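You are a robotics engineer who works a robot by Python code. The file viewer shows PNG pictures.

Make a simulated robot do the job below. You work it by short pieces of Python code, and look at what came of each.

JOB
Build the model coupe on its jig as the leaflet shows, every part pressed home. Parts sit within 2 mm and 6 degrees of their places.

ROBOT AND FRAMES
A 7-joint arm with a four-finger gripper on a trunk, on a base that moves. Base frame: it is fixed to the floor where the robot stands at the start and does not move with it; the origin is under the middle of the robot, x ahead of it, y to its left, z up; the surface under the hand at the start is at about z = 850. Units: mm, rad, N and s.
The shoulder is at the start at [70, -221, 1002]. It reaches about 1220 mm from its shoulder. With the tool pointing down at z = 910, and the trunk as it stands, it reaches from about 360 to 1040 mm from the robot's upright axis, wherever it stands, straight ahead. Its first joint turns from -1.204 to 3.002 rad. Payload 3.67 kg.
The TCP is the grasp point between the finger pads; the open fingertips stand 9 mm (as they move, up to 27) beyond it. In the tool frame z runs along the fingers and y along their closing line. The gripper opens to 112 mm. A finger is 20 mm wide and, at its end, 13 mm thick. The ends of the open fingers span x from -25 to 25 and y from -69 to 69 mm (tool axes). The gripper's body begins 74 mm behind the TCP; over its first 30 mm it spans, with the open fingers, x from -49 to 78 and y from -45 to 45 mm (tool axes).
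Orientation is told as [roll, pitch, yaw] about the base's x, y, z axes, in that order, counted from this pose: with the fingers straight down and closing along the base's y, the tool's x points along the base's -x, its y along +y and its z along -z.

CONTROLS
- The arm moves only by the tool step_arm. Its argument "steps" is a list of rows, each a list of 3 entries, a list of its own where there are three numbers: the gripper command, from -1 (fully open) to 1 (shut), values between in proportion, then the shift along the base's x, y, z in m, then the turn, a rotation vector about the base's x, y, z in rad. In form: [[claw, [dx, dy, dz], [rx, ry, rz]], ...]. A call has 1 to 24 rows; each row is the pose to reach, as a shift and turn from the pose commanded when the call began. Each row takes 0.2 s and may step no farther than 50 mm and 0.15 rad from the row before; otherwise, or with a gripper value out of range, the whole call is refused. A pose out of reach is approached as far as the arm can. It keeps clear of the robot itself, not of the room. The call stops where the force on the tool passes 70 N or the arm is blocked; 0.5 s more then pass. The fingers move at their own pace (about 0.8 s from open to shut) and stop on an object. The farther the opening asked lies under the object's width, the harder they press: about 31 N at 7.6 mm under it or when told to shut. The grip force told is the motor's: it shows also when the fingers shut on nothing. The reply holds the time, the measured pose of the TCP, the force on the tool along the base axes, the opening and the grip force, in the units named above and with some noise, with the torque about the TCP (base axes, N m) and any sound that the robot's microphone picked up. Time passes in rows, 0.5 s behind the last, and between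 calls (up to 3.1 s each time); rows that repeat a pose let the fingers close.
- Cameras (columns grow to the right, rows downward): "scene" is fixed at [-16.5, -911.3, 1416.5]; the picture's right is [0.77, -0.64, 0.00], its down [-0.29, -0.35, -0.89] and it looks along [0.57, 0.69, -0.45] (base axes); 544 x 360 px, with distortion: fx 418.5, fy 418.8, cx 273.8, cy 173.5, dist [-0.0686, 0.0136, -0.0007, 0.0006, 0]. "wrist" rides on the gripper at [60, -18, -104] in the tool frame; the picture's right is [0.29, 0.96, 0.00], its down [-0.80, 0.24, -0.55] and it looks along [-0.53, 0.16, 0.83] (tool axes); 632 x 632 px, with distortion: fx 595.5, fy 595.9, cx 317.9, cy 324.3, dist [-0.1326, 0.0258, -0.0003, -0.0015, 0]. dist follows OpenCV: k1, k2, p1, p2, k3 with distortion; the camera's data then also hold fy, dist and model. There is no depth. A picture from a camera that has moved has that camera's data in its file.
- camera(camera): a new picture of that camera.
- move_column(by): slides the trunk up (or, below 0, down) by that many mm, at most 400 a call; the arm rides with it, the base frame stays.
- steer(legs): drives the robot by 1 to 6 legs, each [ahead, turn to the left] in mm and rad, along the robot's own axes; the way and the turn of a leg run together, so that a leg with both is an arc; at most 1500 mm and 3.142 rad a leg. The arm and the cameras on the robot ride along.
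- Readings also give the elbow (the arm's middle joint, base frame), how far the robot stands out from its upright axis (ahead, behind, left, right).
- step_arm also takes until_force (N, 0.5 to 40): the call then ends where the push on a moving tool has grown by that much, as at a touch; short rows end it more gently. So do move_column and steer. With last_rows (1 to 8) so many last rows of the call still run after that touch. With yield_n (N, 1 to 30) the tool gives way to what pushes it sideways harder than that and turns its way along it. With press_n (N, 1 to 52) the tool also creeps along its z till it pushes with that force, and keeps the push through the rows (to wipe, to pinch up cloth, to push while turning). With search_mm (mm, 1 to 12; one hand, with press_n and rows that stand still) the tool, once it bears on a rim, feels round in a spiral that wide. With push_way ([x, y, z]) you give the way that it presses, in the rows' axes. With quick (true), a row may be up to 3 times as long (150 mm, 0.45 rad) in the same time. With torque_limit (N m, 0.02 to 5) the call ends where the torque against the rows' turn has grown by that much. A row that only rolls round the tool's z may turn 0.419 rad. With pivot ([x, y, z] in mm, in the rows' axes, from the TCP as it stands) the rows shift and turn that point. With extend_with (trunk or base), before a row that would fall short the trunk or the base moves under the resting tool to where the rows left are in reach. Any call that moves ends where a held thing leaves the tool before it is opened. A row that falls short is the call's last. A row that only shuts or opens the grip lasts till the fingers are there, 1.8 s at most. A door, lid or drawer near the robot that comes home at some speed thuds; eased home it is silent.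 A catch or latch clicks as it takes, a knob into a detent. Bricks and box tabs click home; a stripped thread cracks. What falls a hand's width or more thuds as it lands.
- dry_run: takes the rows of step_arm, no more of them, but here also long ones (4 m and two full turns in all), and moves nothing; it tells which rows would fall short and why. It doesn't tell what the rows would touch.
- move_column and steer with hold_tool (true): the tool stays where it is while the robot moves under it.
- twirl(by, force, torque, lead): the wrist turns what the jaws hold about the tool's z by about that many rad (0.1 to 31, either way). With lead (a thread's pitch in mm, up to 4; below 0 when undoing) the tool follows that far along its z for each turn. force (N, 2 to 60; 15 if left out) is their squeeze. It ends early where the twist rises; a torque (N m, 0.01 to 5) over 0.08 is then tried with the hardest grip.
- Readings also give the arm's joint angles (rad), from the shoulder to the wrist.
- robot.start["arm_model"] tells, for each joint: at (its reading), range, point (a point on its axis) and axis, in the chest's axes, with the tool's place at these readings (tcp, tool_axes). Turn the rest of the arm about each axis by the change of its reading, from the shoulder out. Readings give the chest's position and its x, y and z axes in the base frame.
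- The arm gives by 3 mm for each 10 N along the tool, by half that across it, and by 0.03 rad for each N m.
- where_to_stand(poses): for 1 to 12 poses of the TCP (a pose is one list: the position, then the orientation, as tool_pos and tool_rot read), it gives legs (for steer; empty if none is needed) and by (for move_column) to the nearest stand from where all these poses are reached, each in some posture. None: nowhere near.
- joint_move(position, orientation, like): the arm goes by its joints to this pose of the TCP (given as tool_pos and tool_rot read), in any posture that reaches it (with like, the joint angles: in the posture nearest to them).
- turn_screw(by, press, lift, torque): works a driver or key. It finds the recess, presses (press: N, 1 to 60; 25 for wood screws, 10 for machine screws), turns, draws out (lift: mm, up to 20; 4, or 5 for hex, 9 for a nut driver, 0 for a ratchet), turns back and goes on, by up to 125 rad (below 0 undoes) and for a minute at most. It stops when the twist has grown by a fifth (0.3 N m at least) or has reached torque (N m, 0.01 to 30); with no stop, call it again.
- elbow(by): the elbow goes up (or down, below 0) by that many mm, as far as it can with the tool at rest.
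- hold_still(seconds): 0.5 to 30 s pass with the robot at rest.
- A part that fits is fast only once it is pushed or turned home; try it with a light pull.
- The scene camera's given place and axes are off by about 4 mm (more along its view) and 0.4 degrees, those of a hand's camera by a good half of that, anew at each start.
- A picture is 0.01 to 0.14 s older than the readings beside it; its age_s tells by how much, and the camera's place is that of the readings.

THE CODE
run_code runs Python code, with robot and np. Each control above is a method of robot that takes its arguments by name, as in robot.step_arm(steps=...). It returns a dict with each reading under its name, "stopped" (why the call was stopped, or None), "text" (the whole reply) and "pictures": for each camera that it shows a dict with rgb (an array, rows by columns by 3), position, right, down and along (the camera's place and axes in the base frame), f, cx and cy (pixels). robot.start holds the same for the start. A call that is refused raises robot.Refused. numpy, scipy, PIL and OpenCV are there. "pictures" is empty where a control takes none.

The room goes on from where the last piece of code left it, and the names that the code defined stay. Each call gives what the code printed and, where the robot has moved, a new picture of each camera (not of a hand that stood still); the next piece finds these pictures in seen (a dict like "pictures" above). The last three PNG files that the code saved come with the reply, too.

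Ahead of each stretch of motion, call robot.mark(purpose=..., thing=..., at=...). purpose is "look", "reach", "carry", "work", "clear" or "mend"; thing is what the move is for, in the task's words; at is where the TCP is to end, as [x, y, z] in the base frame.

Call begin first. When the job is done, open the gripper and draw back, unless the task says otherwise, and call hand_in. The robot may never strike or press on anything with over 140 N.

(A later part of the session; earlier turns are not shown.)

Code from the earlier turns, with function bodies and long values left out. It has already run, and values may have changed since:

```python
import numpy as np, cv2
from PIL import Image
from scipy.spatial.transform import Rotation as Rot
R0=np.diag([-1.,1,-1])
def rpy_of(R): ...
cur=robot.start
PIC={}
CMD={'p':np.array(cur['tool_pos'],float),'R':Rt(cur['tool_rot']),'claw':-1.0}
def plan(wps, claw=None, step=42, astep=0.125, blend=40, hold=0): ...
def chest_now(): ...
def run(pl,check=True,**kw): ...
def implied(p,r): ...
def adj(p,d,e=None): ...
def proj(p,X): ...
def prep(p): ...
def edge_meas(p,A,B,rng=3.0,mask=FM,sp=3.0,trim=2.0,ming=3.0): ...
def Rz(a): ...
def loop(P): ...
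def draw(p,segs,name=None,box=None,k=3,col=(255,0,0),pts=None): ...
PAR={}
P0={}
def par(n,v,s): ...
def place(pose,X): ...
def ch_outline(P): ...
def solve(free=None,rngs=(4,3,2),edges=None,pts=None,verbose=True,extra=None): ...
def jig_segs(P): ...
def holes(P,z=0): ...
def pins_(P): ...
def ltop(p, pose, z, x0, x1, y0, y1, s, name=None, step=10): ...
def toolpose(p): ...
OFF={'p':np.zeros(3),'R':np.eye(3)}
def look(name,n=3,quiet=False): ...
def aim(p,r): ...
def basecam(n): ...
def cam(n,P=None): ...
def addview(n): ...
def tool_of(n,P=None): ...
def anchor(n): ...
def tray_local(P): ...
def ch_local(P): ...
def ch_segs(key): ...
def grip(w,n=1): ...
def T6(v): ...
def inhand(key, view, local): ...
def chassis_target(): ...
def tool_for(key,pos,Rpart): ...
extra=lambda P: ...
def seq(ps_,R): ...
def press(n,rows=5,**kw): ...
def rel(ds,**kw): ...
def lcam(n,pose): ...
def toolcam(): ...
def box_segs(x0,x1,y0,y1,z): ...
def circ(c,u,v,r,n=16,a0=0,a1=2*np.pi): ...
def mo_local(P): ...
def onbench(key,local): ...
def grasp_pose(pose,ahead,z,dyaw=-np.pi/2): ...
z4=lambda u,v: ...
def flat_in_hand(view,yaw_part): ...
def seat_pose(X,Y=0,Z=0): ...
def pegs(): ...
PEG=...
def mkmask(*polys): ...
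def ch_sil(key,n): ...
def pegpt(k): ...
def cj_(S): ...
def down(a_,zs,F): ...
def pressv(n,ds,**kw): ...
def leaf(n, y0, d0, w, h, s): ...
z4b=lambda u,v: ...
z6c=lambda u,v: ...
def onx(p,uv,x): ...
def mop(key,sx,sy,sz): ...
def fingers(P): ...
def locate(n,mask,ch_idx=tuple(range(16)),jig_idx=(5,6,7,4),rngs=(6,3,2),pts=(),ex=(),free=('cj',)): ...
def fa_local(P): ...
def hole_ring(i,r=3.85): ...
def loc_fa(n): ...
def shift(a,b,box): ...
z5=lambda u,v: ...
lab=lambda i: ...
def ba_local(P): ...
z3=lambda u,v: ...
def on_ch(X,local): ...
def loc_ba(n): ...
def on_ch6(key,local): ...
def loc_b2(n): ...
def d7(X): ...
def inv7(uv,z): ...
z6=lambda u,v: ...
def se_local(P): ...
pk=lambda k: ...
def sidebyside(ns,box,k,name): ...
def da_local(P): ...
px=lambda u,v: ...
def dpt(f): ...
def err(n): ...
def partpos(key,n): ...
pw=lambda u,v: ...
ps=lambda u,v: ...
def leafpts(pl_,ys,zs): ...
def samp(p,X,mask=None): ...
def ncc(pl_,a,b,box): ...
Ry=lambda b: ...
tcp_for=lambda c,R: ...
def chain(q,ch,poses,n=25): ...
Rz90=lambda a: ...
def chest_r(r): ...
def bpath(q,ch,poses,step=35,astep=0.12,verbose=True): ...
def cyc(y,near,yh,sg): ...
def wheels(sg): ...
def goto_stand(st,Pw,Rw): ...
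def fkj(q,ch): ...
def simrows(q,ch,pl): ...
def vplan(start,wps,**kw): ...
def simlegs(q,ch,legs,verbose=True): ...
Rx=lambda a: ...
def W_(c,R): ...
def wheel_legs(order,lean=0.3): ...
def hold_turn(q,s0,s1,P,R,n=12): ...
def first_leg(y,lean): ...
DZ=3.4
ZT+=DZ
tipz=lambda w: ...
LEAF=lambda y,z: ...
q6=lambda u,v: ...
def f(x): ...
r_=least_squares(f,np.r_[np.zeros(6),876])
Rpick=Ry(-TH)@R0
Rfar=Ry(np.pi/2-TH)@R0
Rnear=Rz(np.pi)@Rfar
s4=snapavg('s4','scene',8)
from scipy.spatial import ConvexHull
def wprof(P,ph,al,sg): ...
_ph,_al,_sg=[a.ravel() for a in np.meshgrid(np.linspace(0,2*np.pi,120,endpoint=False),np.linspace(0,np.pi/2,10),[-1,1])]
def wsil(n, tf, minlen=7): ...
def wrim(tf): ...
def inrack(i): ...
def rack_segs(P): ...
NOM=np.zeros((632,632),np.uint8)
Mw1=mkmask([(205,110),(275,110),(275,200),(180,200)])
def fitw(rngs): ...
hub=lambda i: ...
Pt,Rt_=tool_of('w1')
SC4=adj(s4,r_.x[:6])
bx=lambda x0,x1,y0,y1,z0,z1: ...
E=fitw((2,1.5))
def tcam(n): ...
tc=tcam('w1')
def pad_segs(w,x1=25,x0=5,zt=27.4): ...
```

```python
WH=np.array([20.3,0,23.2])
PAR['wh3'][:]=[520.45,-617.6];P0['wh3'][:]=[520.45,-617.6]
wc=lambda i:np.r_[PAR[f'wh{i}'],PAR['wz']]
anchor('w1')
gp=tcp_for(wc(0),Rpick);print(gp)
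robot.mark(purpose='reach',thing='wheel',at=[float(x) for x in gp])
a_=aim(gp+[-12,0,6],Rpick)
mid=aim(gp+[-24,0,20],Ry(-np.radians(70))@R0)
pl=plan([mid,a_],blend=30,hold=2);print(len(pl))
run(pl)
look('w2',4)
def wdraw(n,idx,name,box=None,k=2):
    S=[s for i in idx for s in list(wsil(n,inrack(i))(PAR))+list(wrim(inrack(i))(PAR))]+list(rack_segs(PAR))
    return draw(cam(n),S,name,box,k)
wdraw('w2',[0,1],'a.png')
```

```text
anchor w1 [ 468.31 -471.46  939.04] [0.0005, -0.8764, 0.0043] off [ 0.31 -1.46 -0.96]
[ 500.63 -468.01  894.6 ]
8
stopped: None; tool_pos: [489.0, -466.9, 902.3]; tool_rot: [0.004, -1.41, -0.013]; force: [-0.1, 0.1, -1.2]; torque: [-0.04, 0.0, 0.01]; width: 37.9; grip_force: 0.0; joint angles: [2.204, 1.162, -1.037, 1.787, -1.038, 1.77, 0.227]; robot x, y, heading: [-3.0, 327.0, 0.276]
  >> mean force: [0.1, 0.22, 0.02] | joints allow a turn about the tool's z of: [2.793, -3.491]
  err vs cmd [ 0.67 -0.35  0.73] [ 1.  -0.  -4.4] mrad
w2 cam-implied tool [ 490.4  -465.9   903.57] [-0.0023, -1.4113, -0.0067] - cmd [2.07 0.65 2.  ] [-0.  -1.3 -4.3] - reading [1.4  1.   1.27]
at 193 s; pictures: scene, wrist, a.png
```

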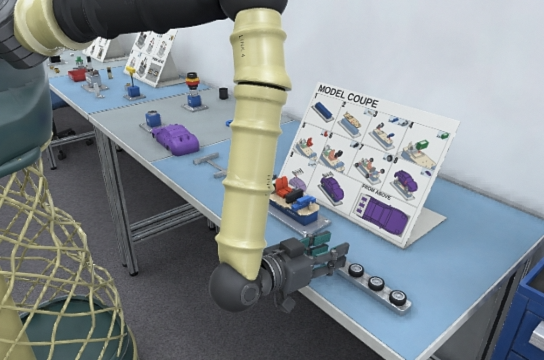

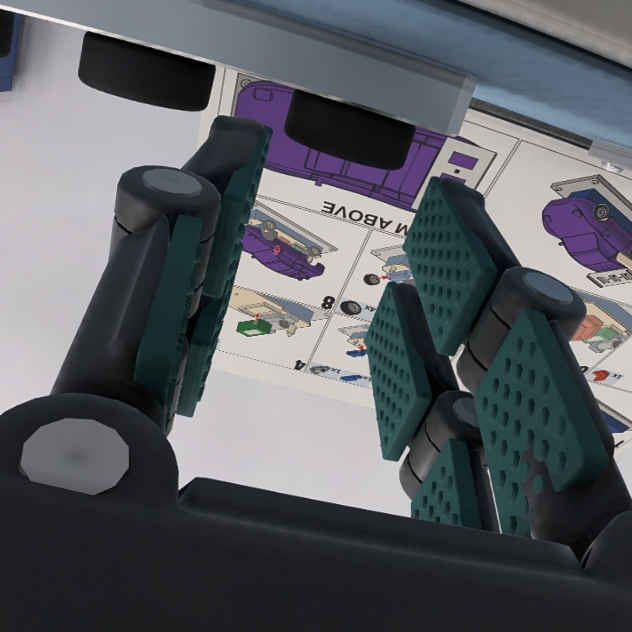

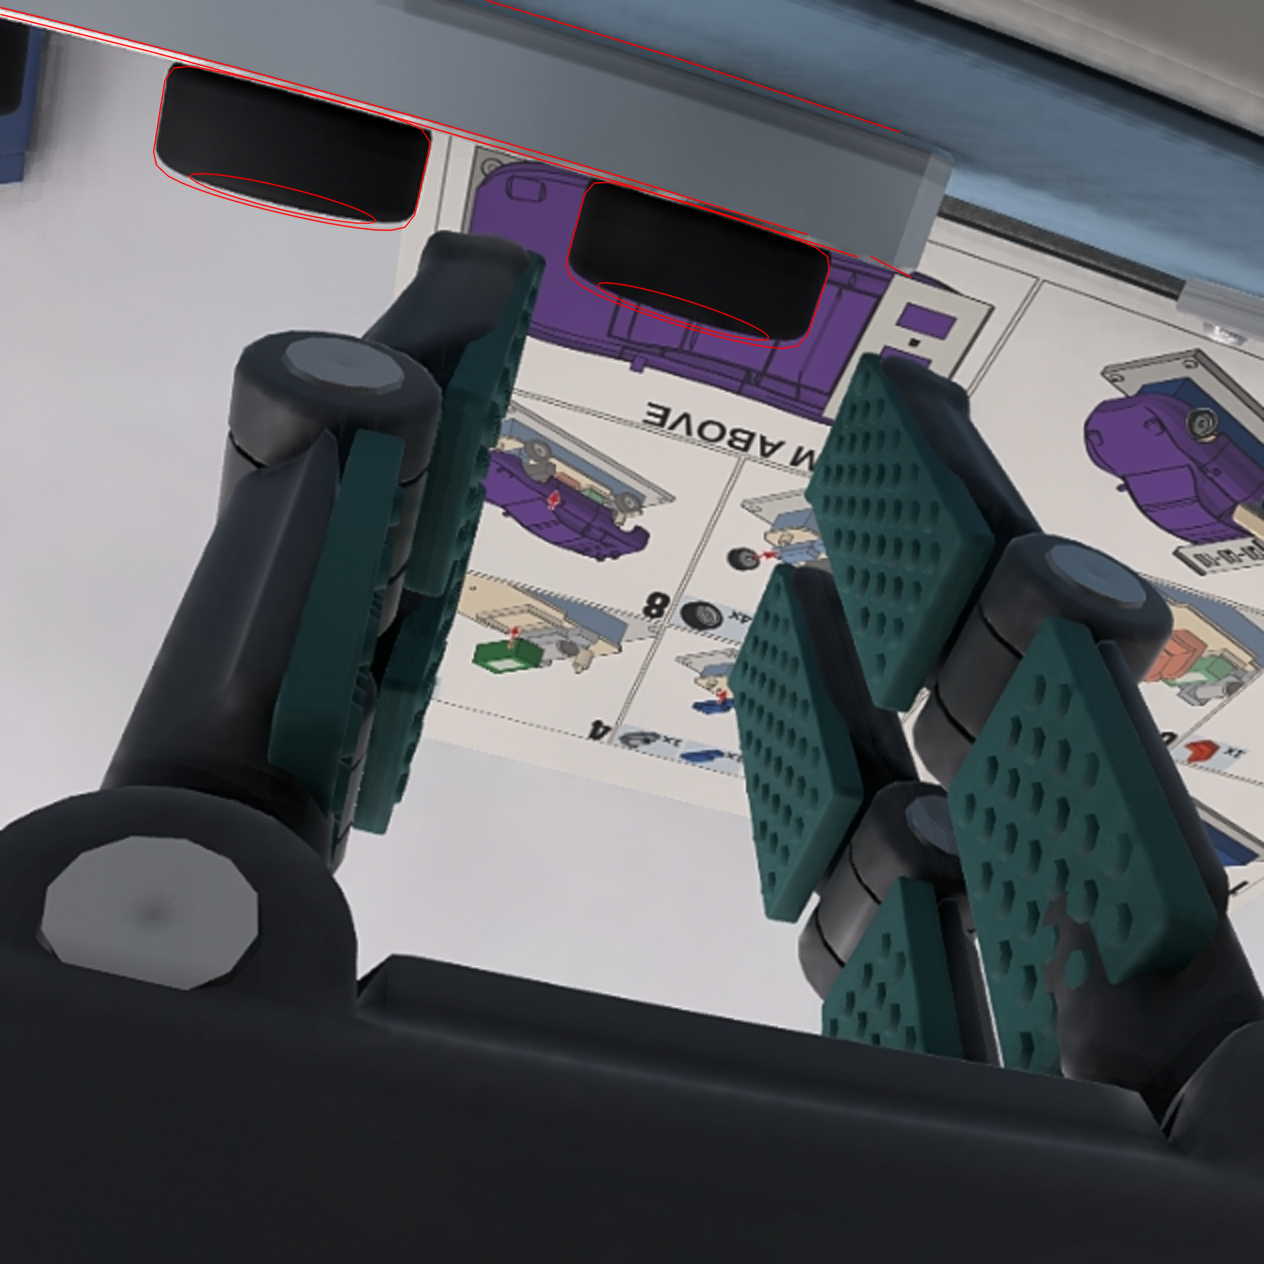

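```python
F38=mkmask([(0,632),(0,380),(55,380),(112,170),(180,158),(210,110),(278,116),(270,170),(240,300),(200,425),(180,480)],[(398,250),(428,170),(485,188),(520,258),(590,295),(632,420),(632,632),(400,520),(378,465),(360,340),(385,275)],[(0,450),(632,520),(632,632),(0,632)])
def rackmask(n,dil=3):
    w,L=PAR['racks'];p=cam(n);ys_=np.linspace(-L,L,40)
    if p['position'][2]>PAR['rack'][2]+12: return np.zeros((632,632),np.uint8)
    top=place(PAR['rack'],[[-w,y,0.0] for y in ys_]);bot=place(PAR['rack'],[[-w,y,-14] for y in ys_[::-1]]);X=np.vstack([top,bot])
    d=(X-p['position'])@p['along']/np.linalg.norm(X-p['position'],axis=1);uv=proj(p,X[d>0.72])
    m=np.zeros((632,632),np.uint8);cv2.fillPoly(m,[uv.round().astype(np.int32)],1);return cv2.dilate(m,np.ones((2*dil+1,)*2,np.uint8))
def wloc(n,idx,fm=F38,rngs=((6,4),(2,1.5)),free=()):
    for rg in rngs:
        m=((fm>0)|(rackmask(n)>0)).astype(np.uint8)
        solve(free=['e_'+n]+list(free),rngs=rg,edges=[(n,wsil(n,inrack(i)),None,m,1.0) for i in idx],pts=[],verbose=rg==rngs[-1])
    anchor(n);Pt,Rt_=tool_of(n);print(' wheel in tool',Rt_.T@(wc(idx[0])-Pt),'tool-target',Pt-tcp_for(wc(idx[0]),Rpick),'vs reading',Pt-PIC[n]['reading'][0])
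wloc('w2',[0,1])
wdraw('w2',[0,1],'a.png',(50,0,500,220),3)
```

```text
edges [('w2', 62, 0.06), ('w2', 65, 0.07)]
anchor w2 [ 488.87 -466.66  903.45] [0.0061, -1.4112, -0.0153] off [ 0.55 -0.1   1.89]
 wheel in tool [27.11 -1.09 36.28] tool-target [-11.76   1.35   8.85] vs reading [-0.13  0.24  1.15]
at 193 s; pictures: a.png
```

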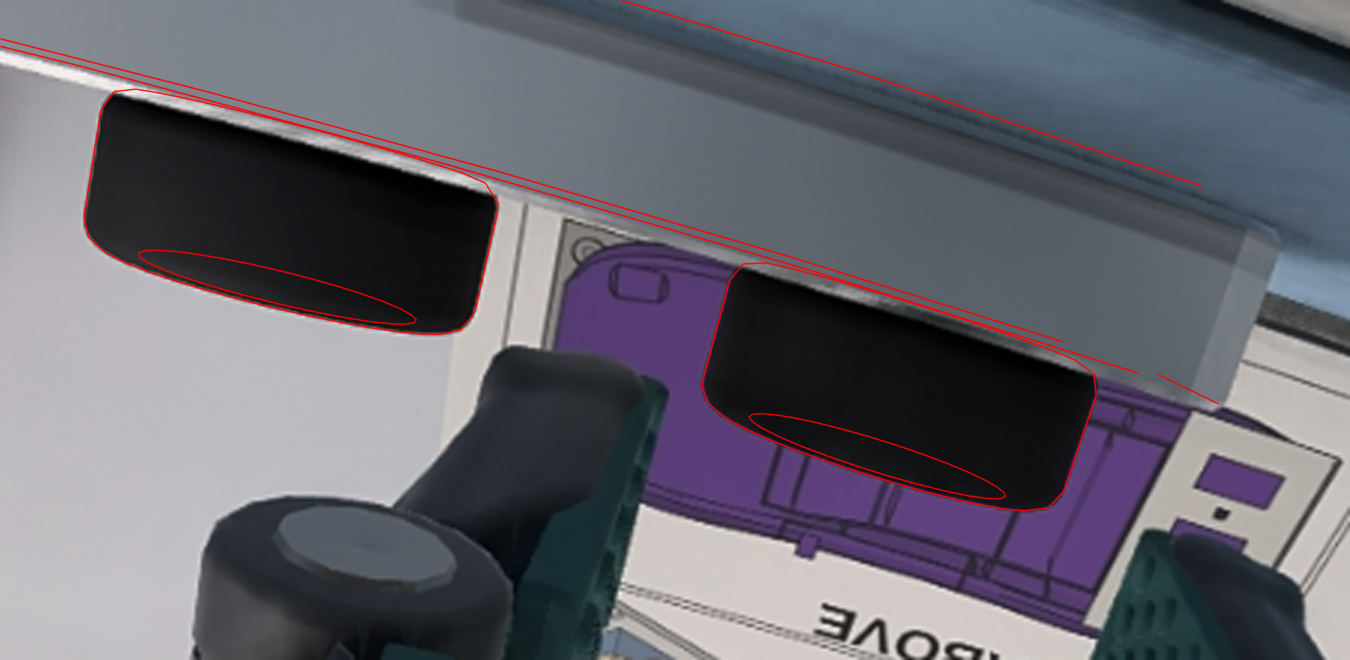

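```python
a_=aim(gp+[0,0,0.2],Rpick)
pl=seq([a_[0]+[-5,0,4],a_[0]+[-1,0,1],a_[0],a_[0]],a_[1])
r=run(pl,check=False,until_force=5)
look('w3',4)
wloc('w3',[0,1])
wdraw('w3',[0,1],'a.png',(50,20,500,280),3)
```

```text
stopped: None; tool_pos: [500.2, -468.2, 893.1]; tool_rot: [-0.01, -1.409, 0.012]; force: [-0.6, -0.2, -0.8]; torque: [0.03, 0.0, 0.0]; width: 37.9; grip_force: 0.2; joint angles: [2.197, 1.182, -1.002, 1.749, -1.051, 1.737, 0.227]; robot x, y, heading: [-3.0, 327.0, 0.276]
  >> joints allow a turn about the tool's z of: [2.793, -3.491]
  err vs cmd [ 0.11 -0.29  0.18] [-0.3  3.5 -2.4] mrad
w3 cam-implied tool [ 501.96 -466.66  893.49] [-0.0159, -1.4101, 0.0177] - cmd [1.87 1.25 0.58] [-1.3  2.4 -2.5] - reading [1.76 1.54 0.39]
edges [('w3', 58, 0.07), ('w3', 46, 0.07)]
anchor w3 [ 500.46 -468.07  893.69] [-0.0108, -1.4102, 0.0128] off [ 0.38 -0.16  0.77]
 wheel in tool [19.29  0.06 23.29] tool-target [-0.17 -0.06 -0.91] vs reading [0.26 0.13 0.59]
at 194 s; pictures: scene, wrist, a.png
```

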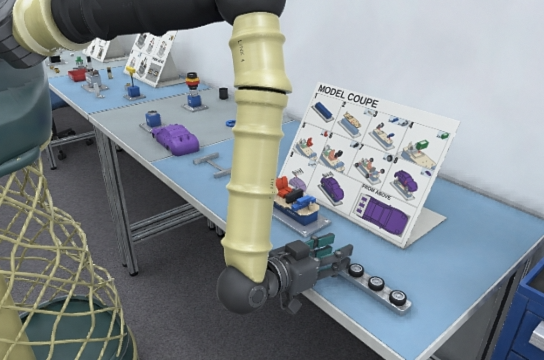

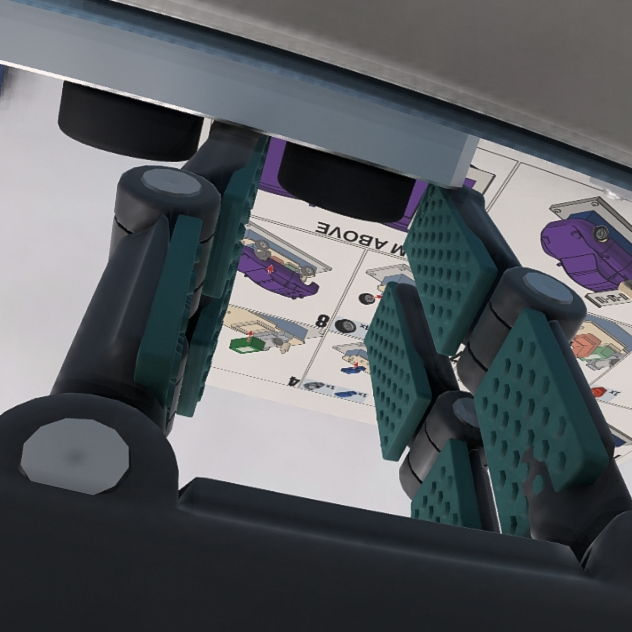

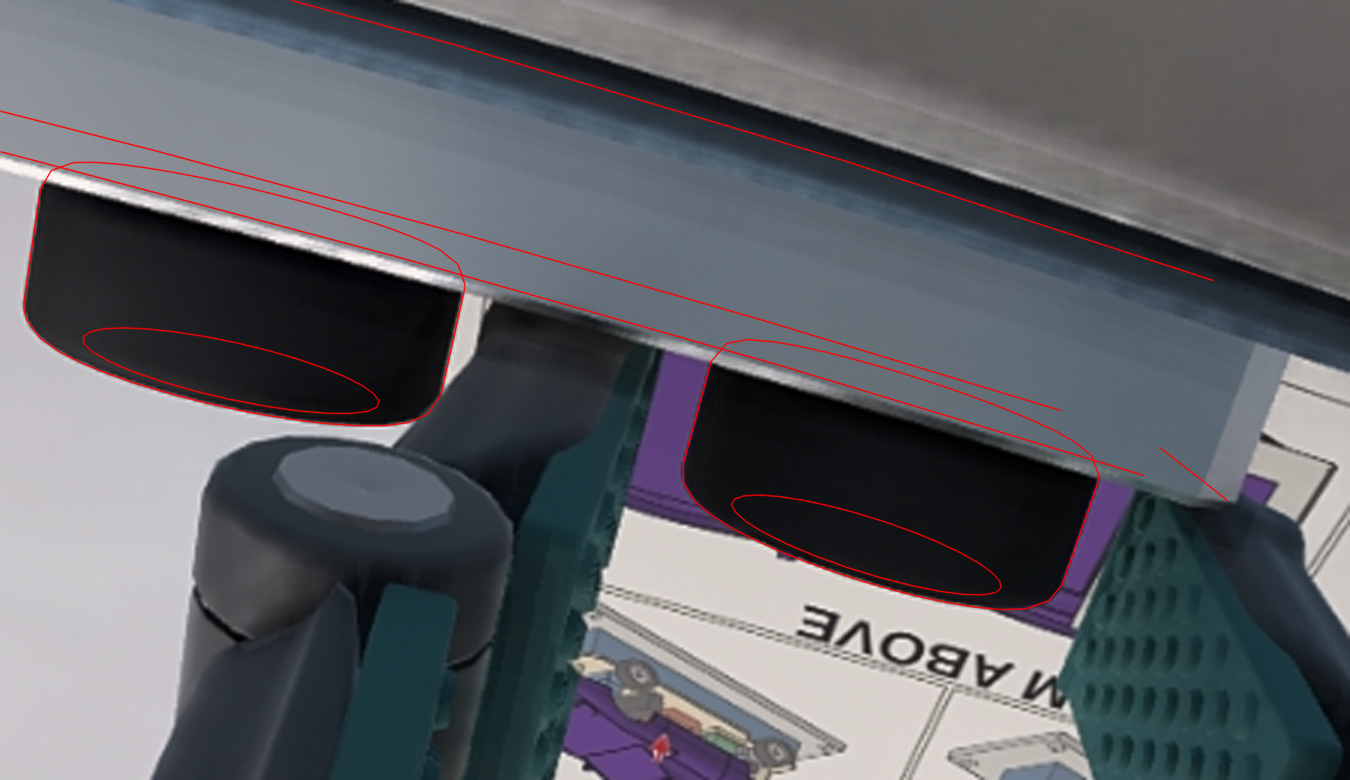

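```python
grip(20)
look('w4',3)
wloc('w4',[1,0])
robot.mark(purpose='carry',thing='wheel',at=[float(x) for x in CMD['p']+[0,0,28]])
r=run(seq([CMD['p']+[0,0,z] for z in (5,14,24,28)],CMD['R']),check=False)
look('w5',5)
Image.fromarray(cv2.resize(PIC['w5']['rgb'][40:280,220:460],None,fx=5,fy=5,interpolation=cv2.INTER_CUBIC)).save('a.png')
```

```text
stopped: None; tool_pos: [499.8, -466.6, 892.2]; tool_rot: [-0.019, -1.41, 0.019]; force: [-0.5, -1.0, 1.8]; torque: [0.0, -0.04, 0.0]; width: 30.8; grip_force: 29.9; joint angles: [2.197, 1.183, -1.0, 1.749, -1.049, 1.735, 0.225]; robot x, y, heading: [-3.0, 327.0, 0.276]
  >> mean force: [-0.61, -0.06, 1.01] | joints allow a turn about the tool's z of: [2.793, -3.491]
w4 cam-implied tool [ 502.02 -467.44  892.47] [-0.0271, -1.4119, 0.0265] - cmd [ 1.94  0.47 -0.45] [-3.   0.6 -4.8] - reading [ 2.22 -0.84  0.27]
edges [('w4', 46, 0.11), ('w4', 52, 0.22)]
anchor w4 [ 501.74 -467.75  894.02] [-0.0289, -1.4124, 0.0279] off [1.65 0.16 1.11]
 wheel in tool [ 20.09 -49.99  22.12] tool-target [ 1.09 50.11 -0.58] vs reading [ 1.94 -1.15  1.82]
stopped: None; tool_pos: [501.5, -467.4, 919.7]; tool_rot: [-0.013, -1.411, 0.012]; force: [-0.6, 0.3, 0.9]; torque: [-0.01, 0.03, -0.03]; width: 30.8; grip_force: 29.2; joint angles: [2.225, 1.136, -1.059, 1.782, -1.038, 1.759, 0.255]; robot x, y, heading: [-3.0, 327.0, 0.276]
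  >> joints allow a turn about the tool's z of: [2.793, -3.491]
  err vs cmd [ 1.41  0.51 -1.22] [-0.8  1.5 -5.4] mrad
w5 cam-implied tool [ 500.91 -468.57  919.49] [-0.0168, -1.41, 0.0158] - cmd [ 0.83 -0.66 -1.43] [-1.4  2.5 -5.3] - reading [-0.59 -1.17 -0.21]
at 196 s; pictures: scene, wrist, a.png
```

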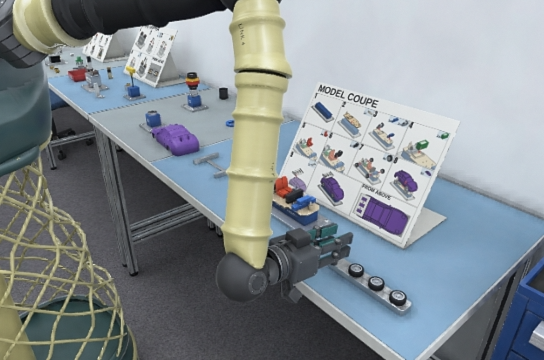

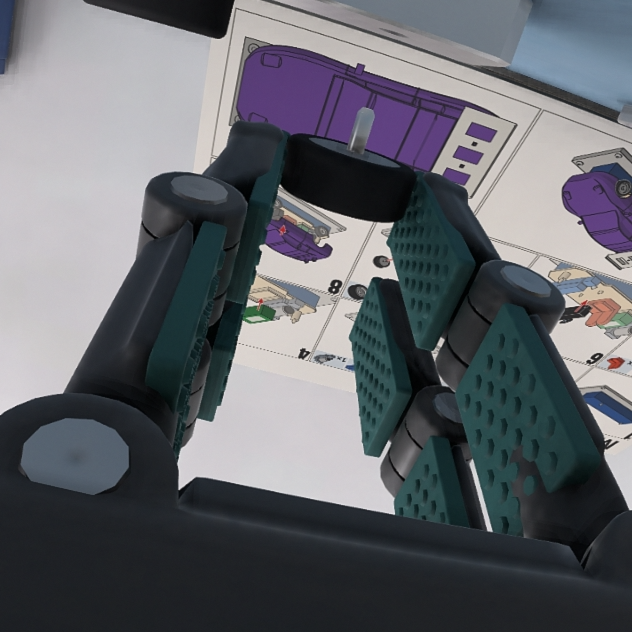

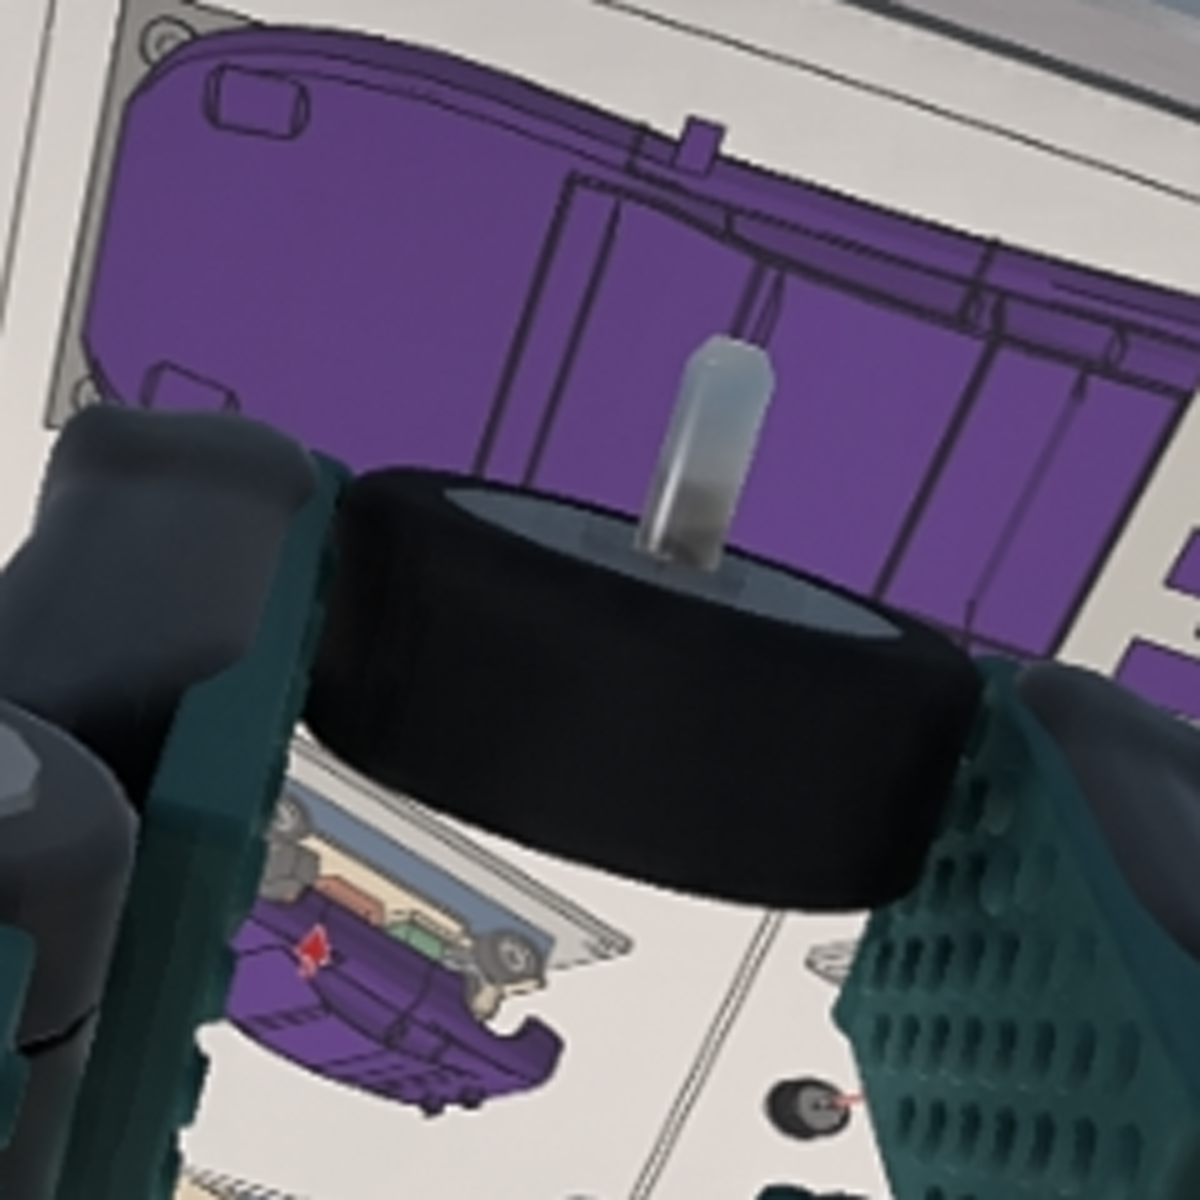

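```python
par('pin',[2.0,10.0,0.9,11.0],[0.2,2,0.3,0.3])  # radius, length, chamfer, inner disc radius
def held(key,n):
    def tf(P,X):
        Pt,Rt_=tool_of(n,P);h=P[key];Rw=Rpick.T@Rot.from_rotvec([h[3],h[4],0]).as_matrix()
        return Pt+(h[:3]+np.asarray(X)@Rw.T)@Rt_.T
    return tf
def pin_segs(n,tf):
    # side lines of the pin as seen from this camera, its tip, and the inner disc
    O=tf(PAR,np.zeros(3));B=np.array([tf(PAR,e)-O for e in np.eye(3)]);v=B@(cam(n)['position']-O);v[2]=0;v/=np.linalg.norm(v);s=np.array([-v[1],v[0],0])
    def f(P):
        r,L,c,rd=P['pin'];t=P['whs'][1]/2;Z=np.array([0,0,-1.])
        S=[(sg*r*s+Z*(t+2.5),sg*r*s+Z*(t+L-c-1)) for sg in (-1,1)]+[(-(r-c)*v*0.85-0.6*s+Z*(t+L),-(r-c)*v*0.85+0.6*s+Z*(t+L))]
        a0=np.arctan2(v[1],v[0]);S+=circ([0,0,-t],[1,0,0],[0,1,0],rd,22,a0-2.75,a0+2.75)
        return tf(P,np.array(S))
    return f
F31=mkmask([(0,632),(0,380),(65,380),(140,175),(200,160),(228,115),(291,125),(290,150),(282,195),(250,310),(218,425),(180,480)],[(383,240),(397,222),(412,190),(414,166),(470,180),(500,255),(570,285),(632,420),(632,632),(385,520),(360,455),(346,335),(372,272)],[(0,450),(632,520),(632,632),(0,632)])
def hfit(key,n,free=(),rngs=((4,3),(2,1.5)),name='a.png'):
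    tf=held(key,n)
    for rg in rngs:
        E=[(n,wsil(n,tf),None,((F31>0)|(PINM>0)).astype(np.uint8),1.0),(n,pin_segs(n,tf),[0,1],F31,1.0),(n,pin_segs(n,tf),list(range(2,25)),F31,0)]
        solve(free=[key]+list(free),rngs=rg,edges=E,pts=[],verbose=rg==rngs[-1])
    print(key,np.round(PAR[key],3).tolist())
    if name: draw(cam(n),list(E[0][1](PAR))+list(E[1][1](PAR)),name,(260,85,440,235),6)
PINM=mkmask([(343,135),(345,100),(380,100),(372,165),(343,158)])
par('h_w0',[19.5,0,23,0,0],[1.5,0.4,1.5,0.02,0.02])
hfit('h_w0','w5',free=['pin'])
```

```text
edges [('w5', 60, 0.1), ('w5', 14, 0.06), ('w5', 22, 0.19)]
h_w0 [19.25, 0.24, 23.63, -0.01, -0.0] +- [0.058, 0.034, 0.184, 0.001, 0.001]
pin [1.9939, 10.0602, 0.8998, 10.913] +- [0.028, 0.07, 0.3, 0.05]
h_w0 [19.25, 0.236, 23.625, -0.005, -0.001]
at 196 s; pictures: a.png
```

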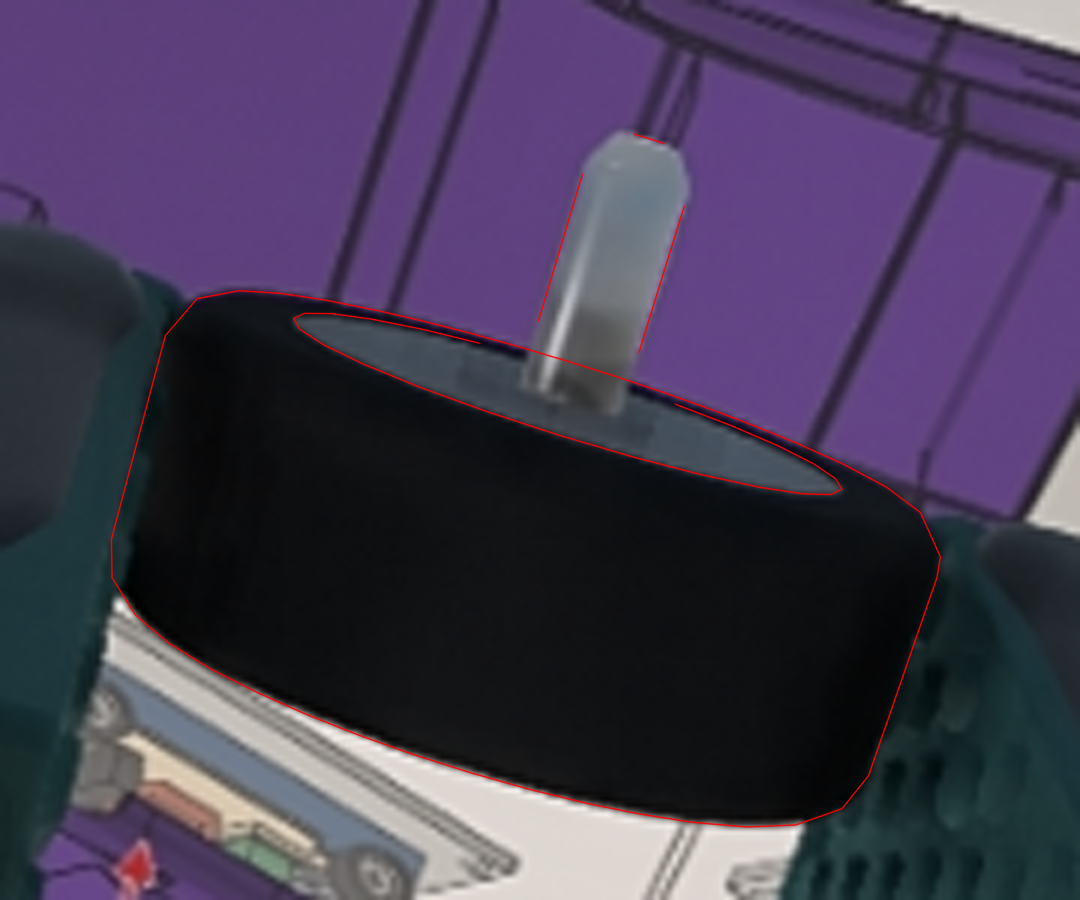

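```python
for k in ('fa0','mo0','ba0','se0','da0','h_fa','h_mo','h_ba','h_se','h_da'): PAR[k][2]+=DZ;P0[k][2]+=DZ
print(PAR['fas'],PAR['mos'],PAR['fa1j'],PAR['mo1j'],PAR['fa0'],PAR['mo0'])
ims=[]
for n,key in [('fa1','fa0'),('fa2','fa0'),('mo1','mo0'),('mo2','mo0'),('mo3','mo0')]:
    if 'e_'+n not in PAR: addview(n)
    p=cam(n);c=lcam(n,PAR[key])['position'];print(n,np.round(c))
    sx=np.sign(c[0]);u,v=proj(p,[place(PAR[key],[sx*34,0,5])])[0].round().astype(int);print(u,v)
    u=int(np.clip(u,45,587));v=int(np.clip(v,45,587))
    ims.append(draw(p,[],None,(u-45,v-45,u+45,v+45),4))
Image.fromarray(np.hstack(ims)).save('a.png')
```

```text
[33.86  6.89 10.12 20.    7.88 18.13  6.52 19.65  0.14 -0.23] [33.79  6.7  10.04 22.37 13.78 11.   19.49 10.   28.5   4.5   2.3 ] [ 579.95 -299.75  889.94    0.  ] [ 580.25 -166.2   890.44    0.  ] [676.72 627.78 850.38  -0.62] [918.33 159.47 849.78   0.27]
fa1 [-41.  79. 204.]
234 185
fa2 [-19.  46. 132.]
194 157
mo1 [-116.  -36.  212.]
355 217
mo2 [-22.  77. 167.]
202 218
mo3 [-21.  75. 137.]
181 261
at 196 s; pictures: a.png
```

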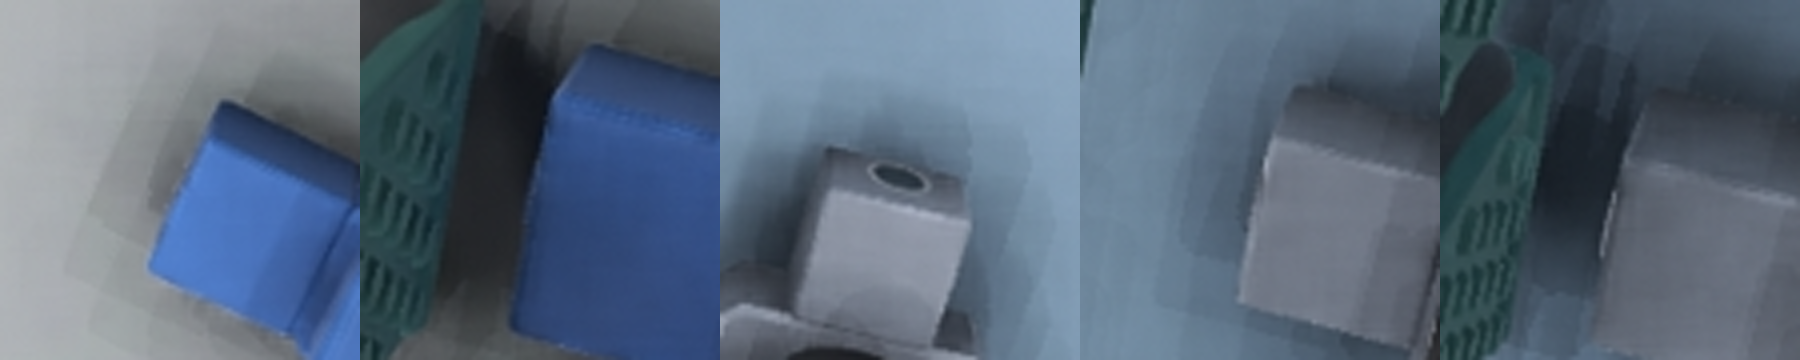

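```python
def hole(front,far,zh=5.0): return place(PAR['cj'],[67.0 if front else -66.6,34.0 if far else -34.0,zh])
print(hole(1,1),hole(0,1))
robot.mark(purpose='carry',thing='wheel',at=[float(x) for x in tcp_for(hole(1,1)+[6,0,0],Rfar)])
Rm=Ry(-np.radians(48))@R0
pl=plan([((503,-440,955),Ry(-np.radians(74))@R0),((522,-302,972),Rm)],blend=40,hold=2);print(len(pl))
run(pl)
look('w6',5)
S_=ch_sil('cj','w6')(PAR)
draw(cam('w6'),list(S_[:16])+list(jig_segs(PAR))+list(on_ch(67.2,fa_local)(PAR)),'a.png',None,2,pts=pegs()[8:]+[hole(1,0)])
```

```text
[ 614.39 -299.89  898.49] [ 614.3  -166.29  898.49]
8
stopped: None; tool_pos: [522.7, -307.3, 966.3]; tool_rot: [0.014, -0.836, -0.01]; force: [0.4, -0.3, 0.5]; torque: [0.01, 0.03, -0.03]; width: 30.8; grip_force: 29.4; joint angles: [2.164, 0.621, -1.094, 2.211, -1.005, 1.368, 0.382]; robot x, y, heading: [-3.0, 327.1, 0.276]
  >> mean force: [0.0, 0.29, -0.13] | joints allow a turn about the tool's z of: [2.967, -4.014]
  err vs cmd [ 0.7 -5.3 -5.7] [9.4 1.7 0.4] mrad
w6 cam-implied tool [ 523.41 -307.    966.97] [0.0113, -0.8379, -0.0083] - cmd [ 1.41 -5.   -5.03] [ 7.5 -0.1  0.1] - reading [0.71 0.3  0.67]
at 198 s; pictures: scene, wrist, a.png
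```

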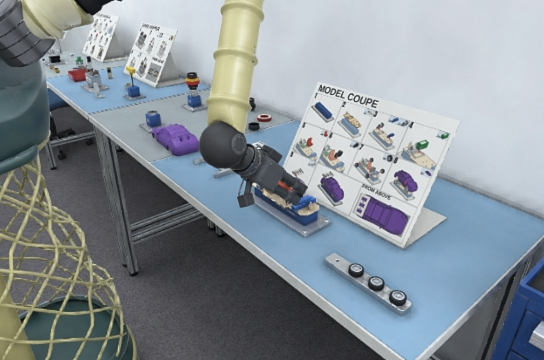

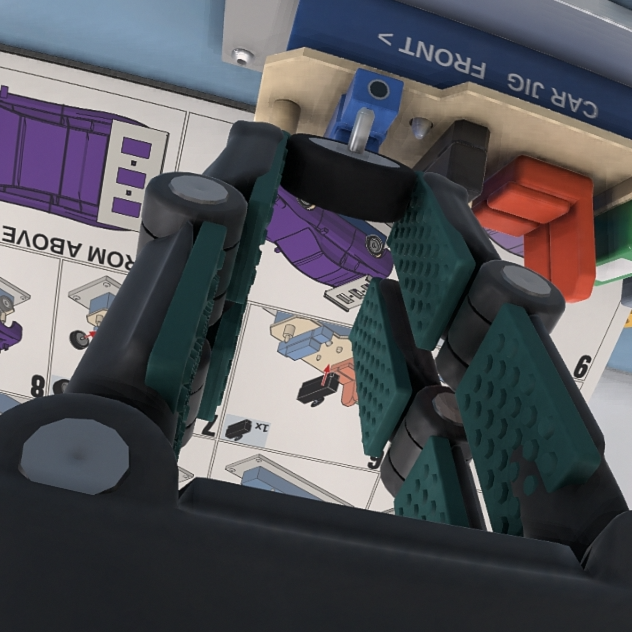

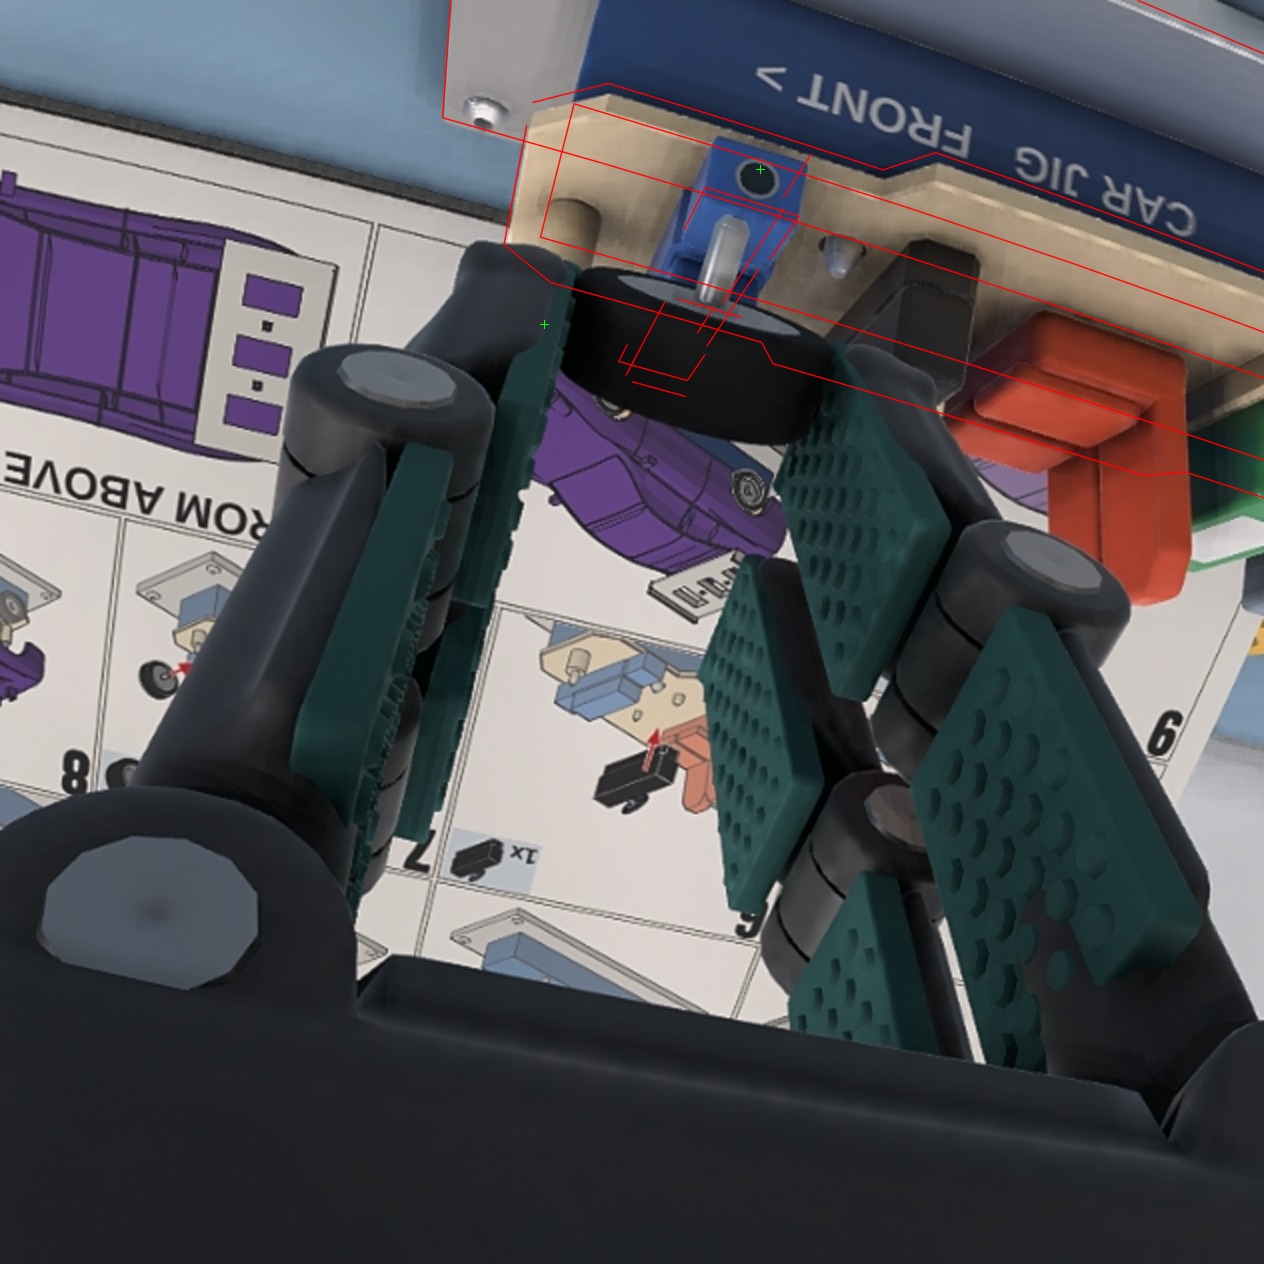

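```python
MW=((F31>0)|(PINM>0)|(mkmask([(280,128),(345,135),(418,165),(405,225),(340,215),(278,190)])>0)).astype(np.uint8)
S_=ch_sil('cj','w6')(PAR)
print([ (i,np.round(proj(cam('w6'),[(s[0]+s[1])/2])[0]).tolist()) for i,s in enumerate(S_[:16])])
par('fend',[67.2,33.9,6.8,10.0],[0.6,0.3,0.3,0.3]);par('hol',[0,5,0.4,2.25,2.85],[0.3,1.5,0.3,0.3,0.3])
def fend_segs(P):
    X,L,w,h=P['fend'];dx,zh,pr,r1,r2=P['hol'];A=lambda *a:np.array(a,float)
    S=[(A(X-w,-L,0),A(X+w,-L,0)),(A(X-w,-L,h),A(X+w,-L,h)),(A(X+w,-L,0),A(X+w,-L,h)),(A(X-w,-L,0),A(X-w,-L,h)),(A(X+w,-L,h),A(X+w,-22,h)),(A(X-w,-L,h),A(X-w,-22,h))]
    S+=circ([X+dx,-L-pr,zh],[1,0,0],[0,0,1],r1,12)
    return place(P['cj'],np.array(S))
locate('w6',MW,ch_idx=(7,8,9,10,11),jig_idx=(4,5),free=(),rngs=(8,5,3,2))
S_=ch_sil('cj','w6')(PAR)
draw(cam('w6'),list(S_[:16])+list(jig_segs(PAR))+list(fend_segs(PAR)),'a.png',(200,0,632,200),3)
Image.fromarray(cv2.resize(PIC['w6']['rgb'][55:135,335:425],None,fx=12,fy=12,interpolation=cv2.INTER_CUBIC)).save('b.png');print(PAR['e_w6'])
```

```text
[(0, [689.0, 265.0]), (1, [637.0, 250.0]), (2, [581.0, 236.0]), (3, [483.0, 210.0]), (4, [383.0, 176.0]), (5, [328.0, 156.0]), (6, [264.0, 132.0]), (7, [257.0, 95.0]), (8, [284.0, 46.0]), (9, [374.0, 63.0]), (10, [454.0, 80.0]), (11, [596.0, 122.0]), (12, [703.0, 183.0]), (13, [752.0, 199.0]), (14, [798.0, 233.0]), (15, [744.0, 252.0])]
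edges [('w6', 138, 0.36), ('w6', 44, 0.48)]
anchor w6 [ 522.12 -307.81  965.6 ] [0.0135, -0.8347, -0.0083] off [ 0.12 -5.81 -6.4 ]
  vs reading [-0.58 -0.51 -0.7 ] vs cam [-1.29 -0.81 -1.37]
[-0.48 -0.85 -0.68 -1.78 -1.97 -0.68]
at 198 s; pictures: a.png, b.png
```

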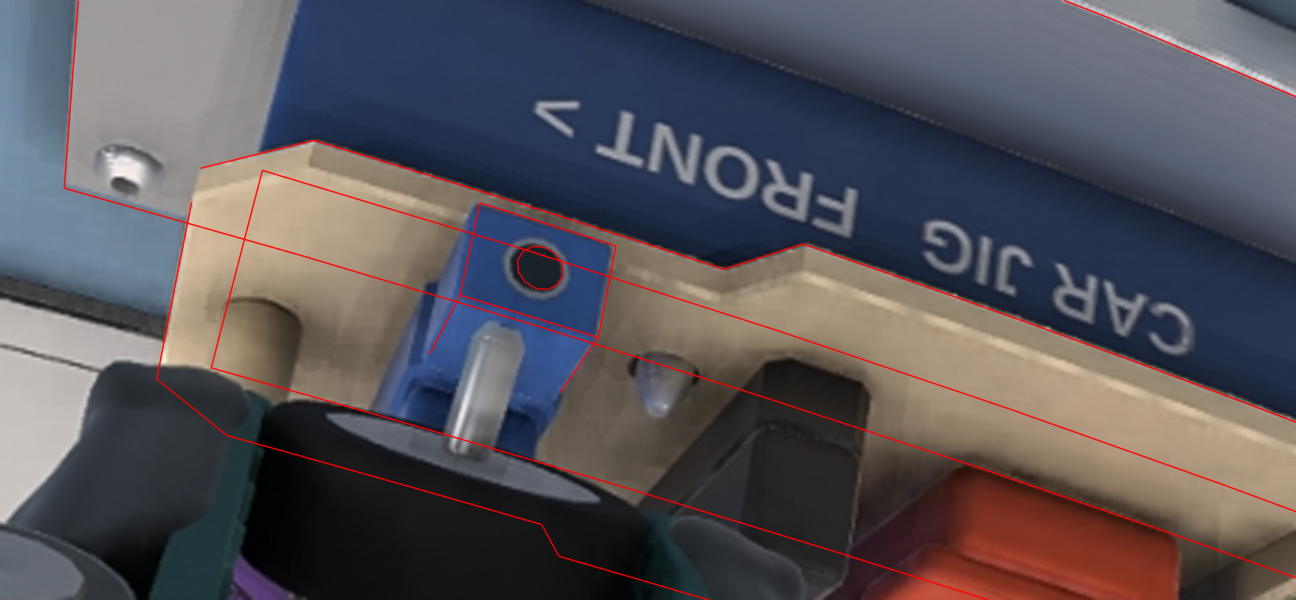

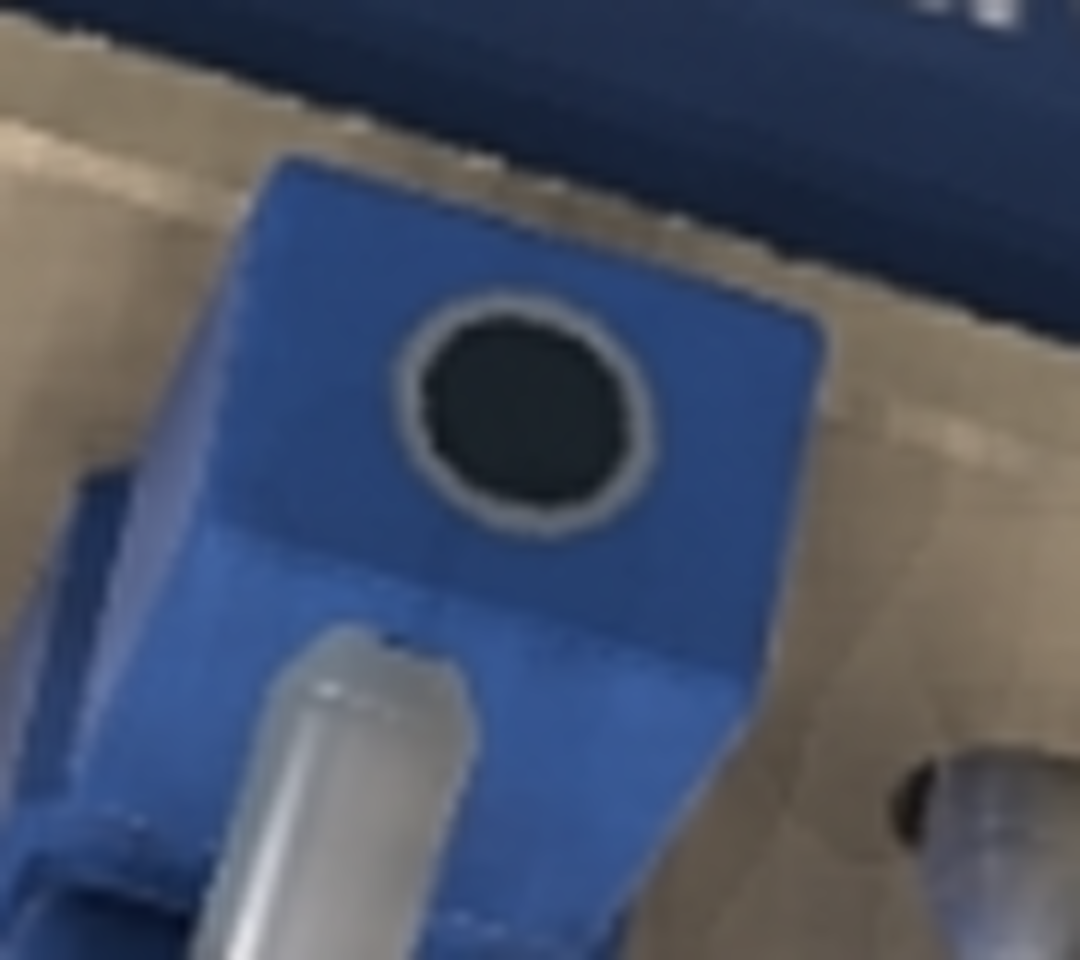

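```python
PAR['hol'][3]=2.55;P0['hol'][3]=2.55
solve(free=['fend','hol'],rngs=(2,1.2),edges=[('w6',fend_segs,[0,1,2,3,5],MW,2.0),('w6',fend_segs,list(range(6,18)),MW,0)],pts=[])
hfit('h_w0','w6',name=None)
print(PEG['fR'],PAR['fa1j'],PAR['mo1j'],PAR['cj'])
```

```text
edges [('w6', 48, 0.17), ('w6', 12, 0.09)]
fend [67.5656, 33.8169, 6.9596, 10.1007] +- [0.037, 0.082, 0.034, 0.073]
hol [-0.01, 5.11, 0.4, 2.54, 2.85] +- [0.072, 0.198, 0.293, 0.028, 0.3]
edges [('w6', 57, 0.28), ('w6', 16, 0.05), ('w6', 23, 0.12)]
h_w0 [19.23, 0.17, 23.33, -0.0, -0.01] +- [0.063, 0.039, 0.202, 0.001, 0.002]
h_w0 [19.226, 0.166, 23.331, -0.001, -0.013]
[67.7, -13, 6.1] [ 579.95 -299.75  889.94    0.  ] [ 580.25 -166.2   890.44    0.  ] [ 580.35 -232.92  893.49   -1.57]
at 198 s; pictures: none, as the robot has not moved
```

```python
PAR['h_w0'][:]=[19.24,0.2,23.45,-0.003,-0.004]
AXX={1:67.6,0:-66.5}
def hole(front,far,zh=5.05): return place(PAR['cj'],[AXX[front],34.0 if far else -34.0,zh])
def wheel_tool(key,front,far,out=0.,up=0.):
    # tool pose with the wheel's inner face 'out' mm off the axle's end
    h=PAR[key];Rc_=Rz(PAR['cj'][3]+np.pi/2);n_=Rc_@np.array([1. if far else -1.,0,0])
    Rw=Rpick.T@Rot.from_rotvec([h[3],h[4],0]).as_matrix();Rn=Rc_@(Rfar if far else Rnear)
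    ax=Rn@Rw[:,2];c=np.cross(ax,n_);Rn=Rot.from_rotvec(c).as_matrix()@Rn
    return hole(front,far)+n_*(6+out)+[0,0,up]-Rn@h[:3],Rn
def pin_err(key,n,front,far):
    tf=held(key,n);tip=tf(PAR,np.array([0,0,-16.]));root=tf(PAR,np.array([0,0,-6.]));H=hole(front,far);Rc_=Rz(PAR['cj'][3]+np.pi/2)
    e=Rc_.T@(tip-H);e2=Rc_.T@(root-H);print('pin tip - hole',np.round(e,2).tolist(),'root',np.round(e2,2).tolist());return e
tp,tR=wheel_tool('h_w0',1,1,13,24);print(tp,np.round(rpy_of(tR),4).tolist())
OFF['p']=np.array([0.,0,0]);OFF['R']=np.eye(3)
a_=aim(tp,tR)
pl=plan([((610,-300,985),Ry(-0.2)@R0),(a_[0]+[0,0,25],a_[1]),a_],blend=30,hold=3);print(len(pl))
Q,E=simrows(np.array(cur['joint angles']),chest_now(),pl);print(np.round(Q[-1],2),np.abs(np.diff(Q,axis=0)).max())
run(pl)
look('w7',5)
S_=ch_sil('cj','w7')(PAR)
draw(cam('w7'),list(S_[:16])+list(jig_segs(PAR))+list(on_ch(67.6,fa_local)(PAR)),'a.png',None,2,pts=pegs()[8:]+[hole(1,1)])
```

```text
[ 656.14 -300.73  942.6 ] [-0.0, 0.1611, -0.0023]
13
[ 1.79  0.2  -1.13  1.71 -1.92  1.07  1.69] 0.19592130079718206
stopped: None; tool_pos: [655.7, -300.2, 942.5]; tool_rot: [-0.001, 0.159, -0.003]; force: [-0.8, 0.1, -0.8]; torque: [-0.04, -0.02, -0.01]; width: 30.8; grip_force: 29.1; joint angles: [1.778, 0.241, -1.121, 1.67, -1.929, 1.072, 1.695]; robot x, y, heading: [-3.0, 327.1, 0.276]
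  >> mean force: [0.1, -0.29, -0.13] | joints allow a turn about the tool's z of: [1.222, -5.236]
  err vs cmd [-0.44  0.53 -0.1 ] [-1.  -2.1 -0.5] mrad
w7 cam-implied tool [ 654.75 -299.85  941.84] [-0.0038, 0.1584, -0.0036] - cmd [-1.39  0.88 -0.77] [-3.7 -2.7 -0.7] - reading [-0.95  0.35 -0.66]
at 202 s; pictures: scene, wrist, a.png
```

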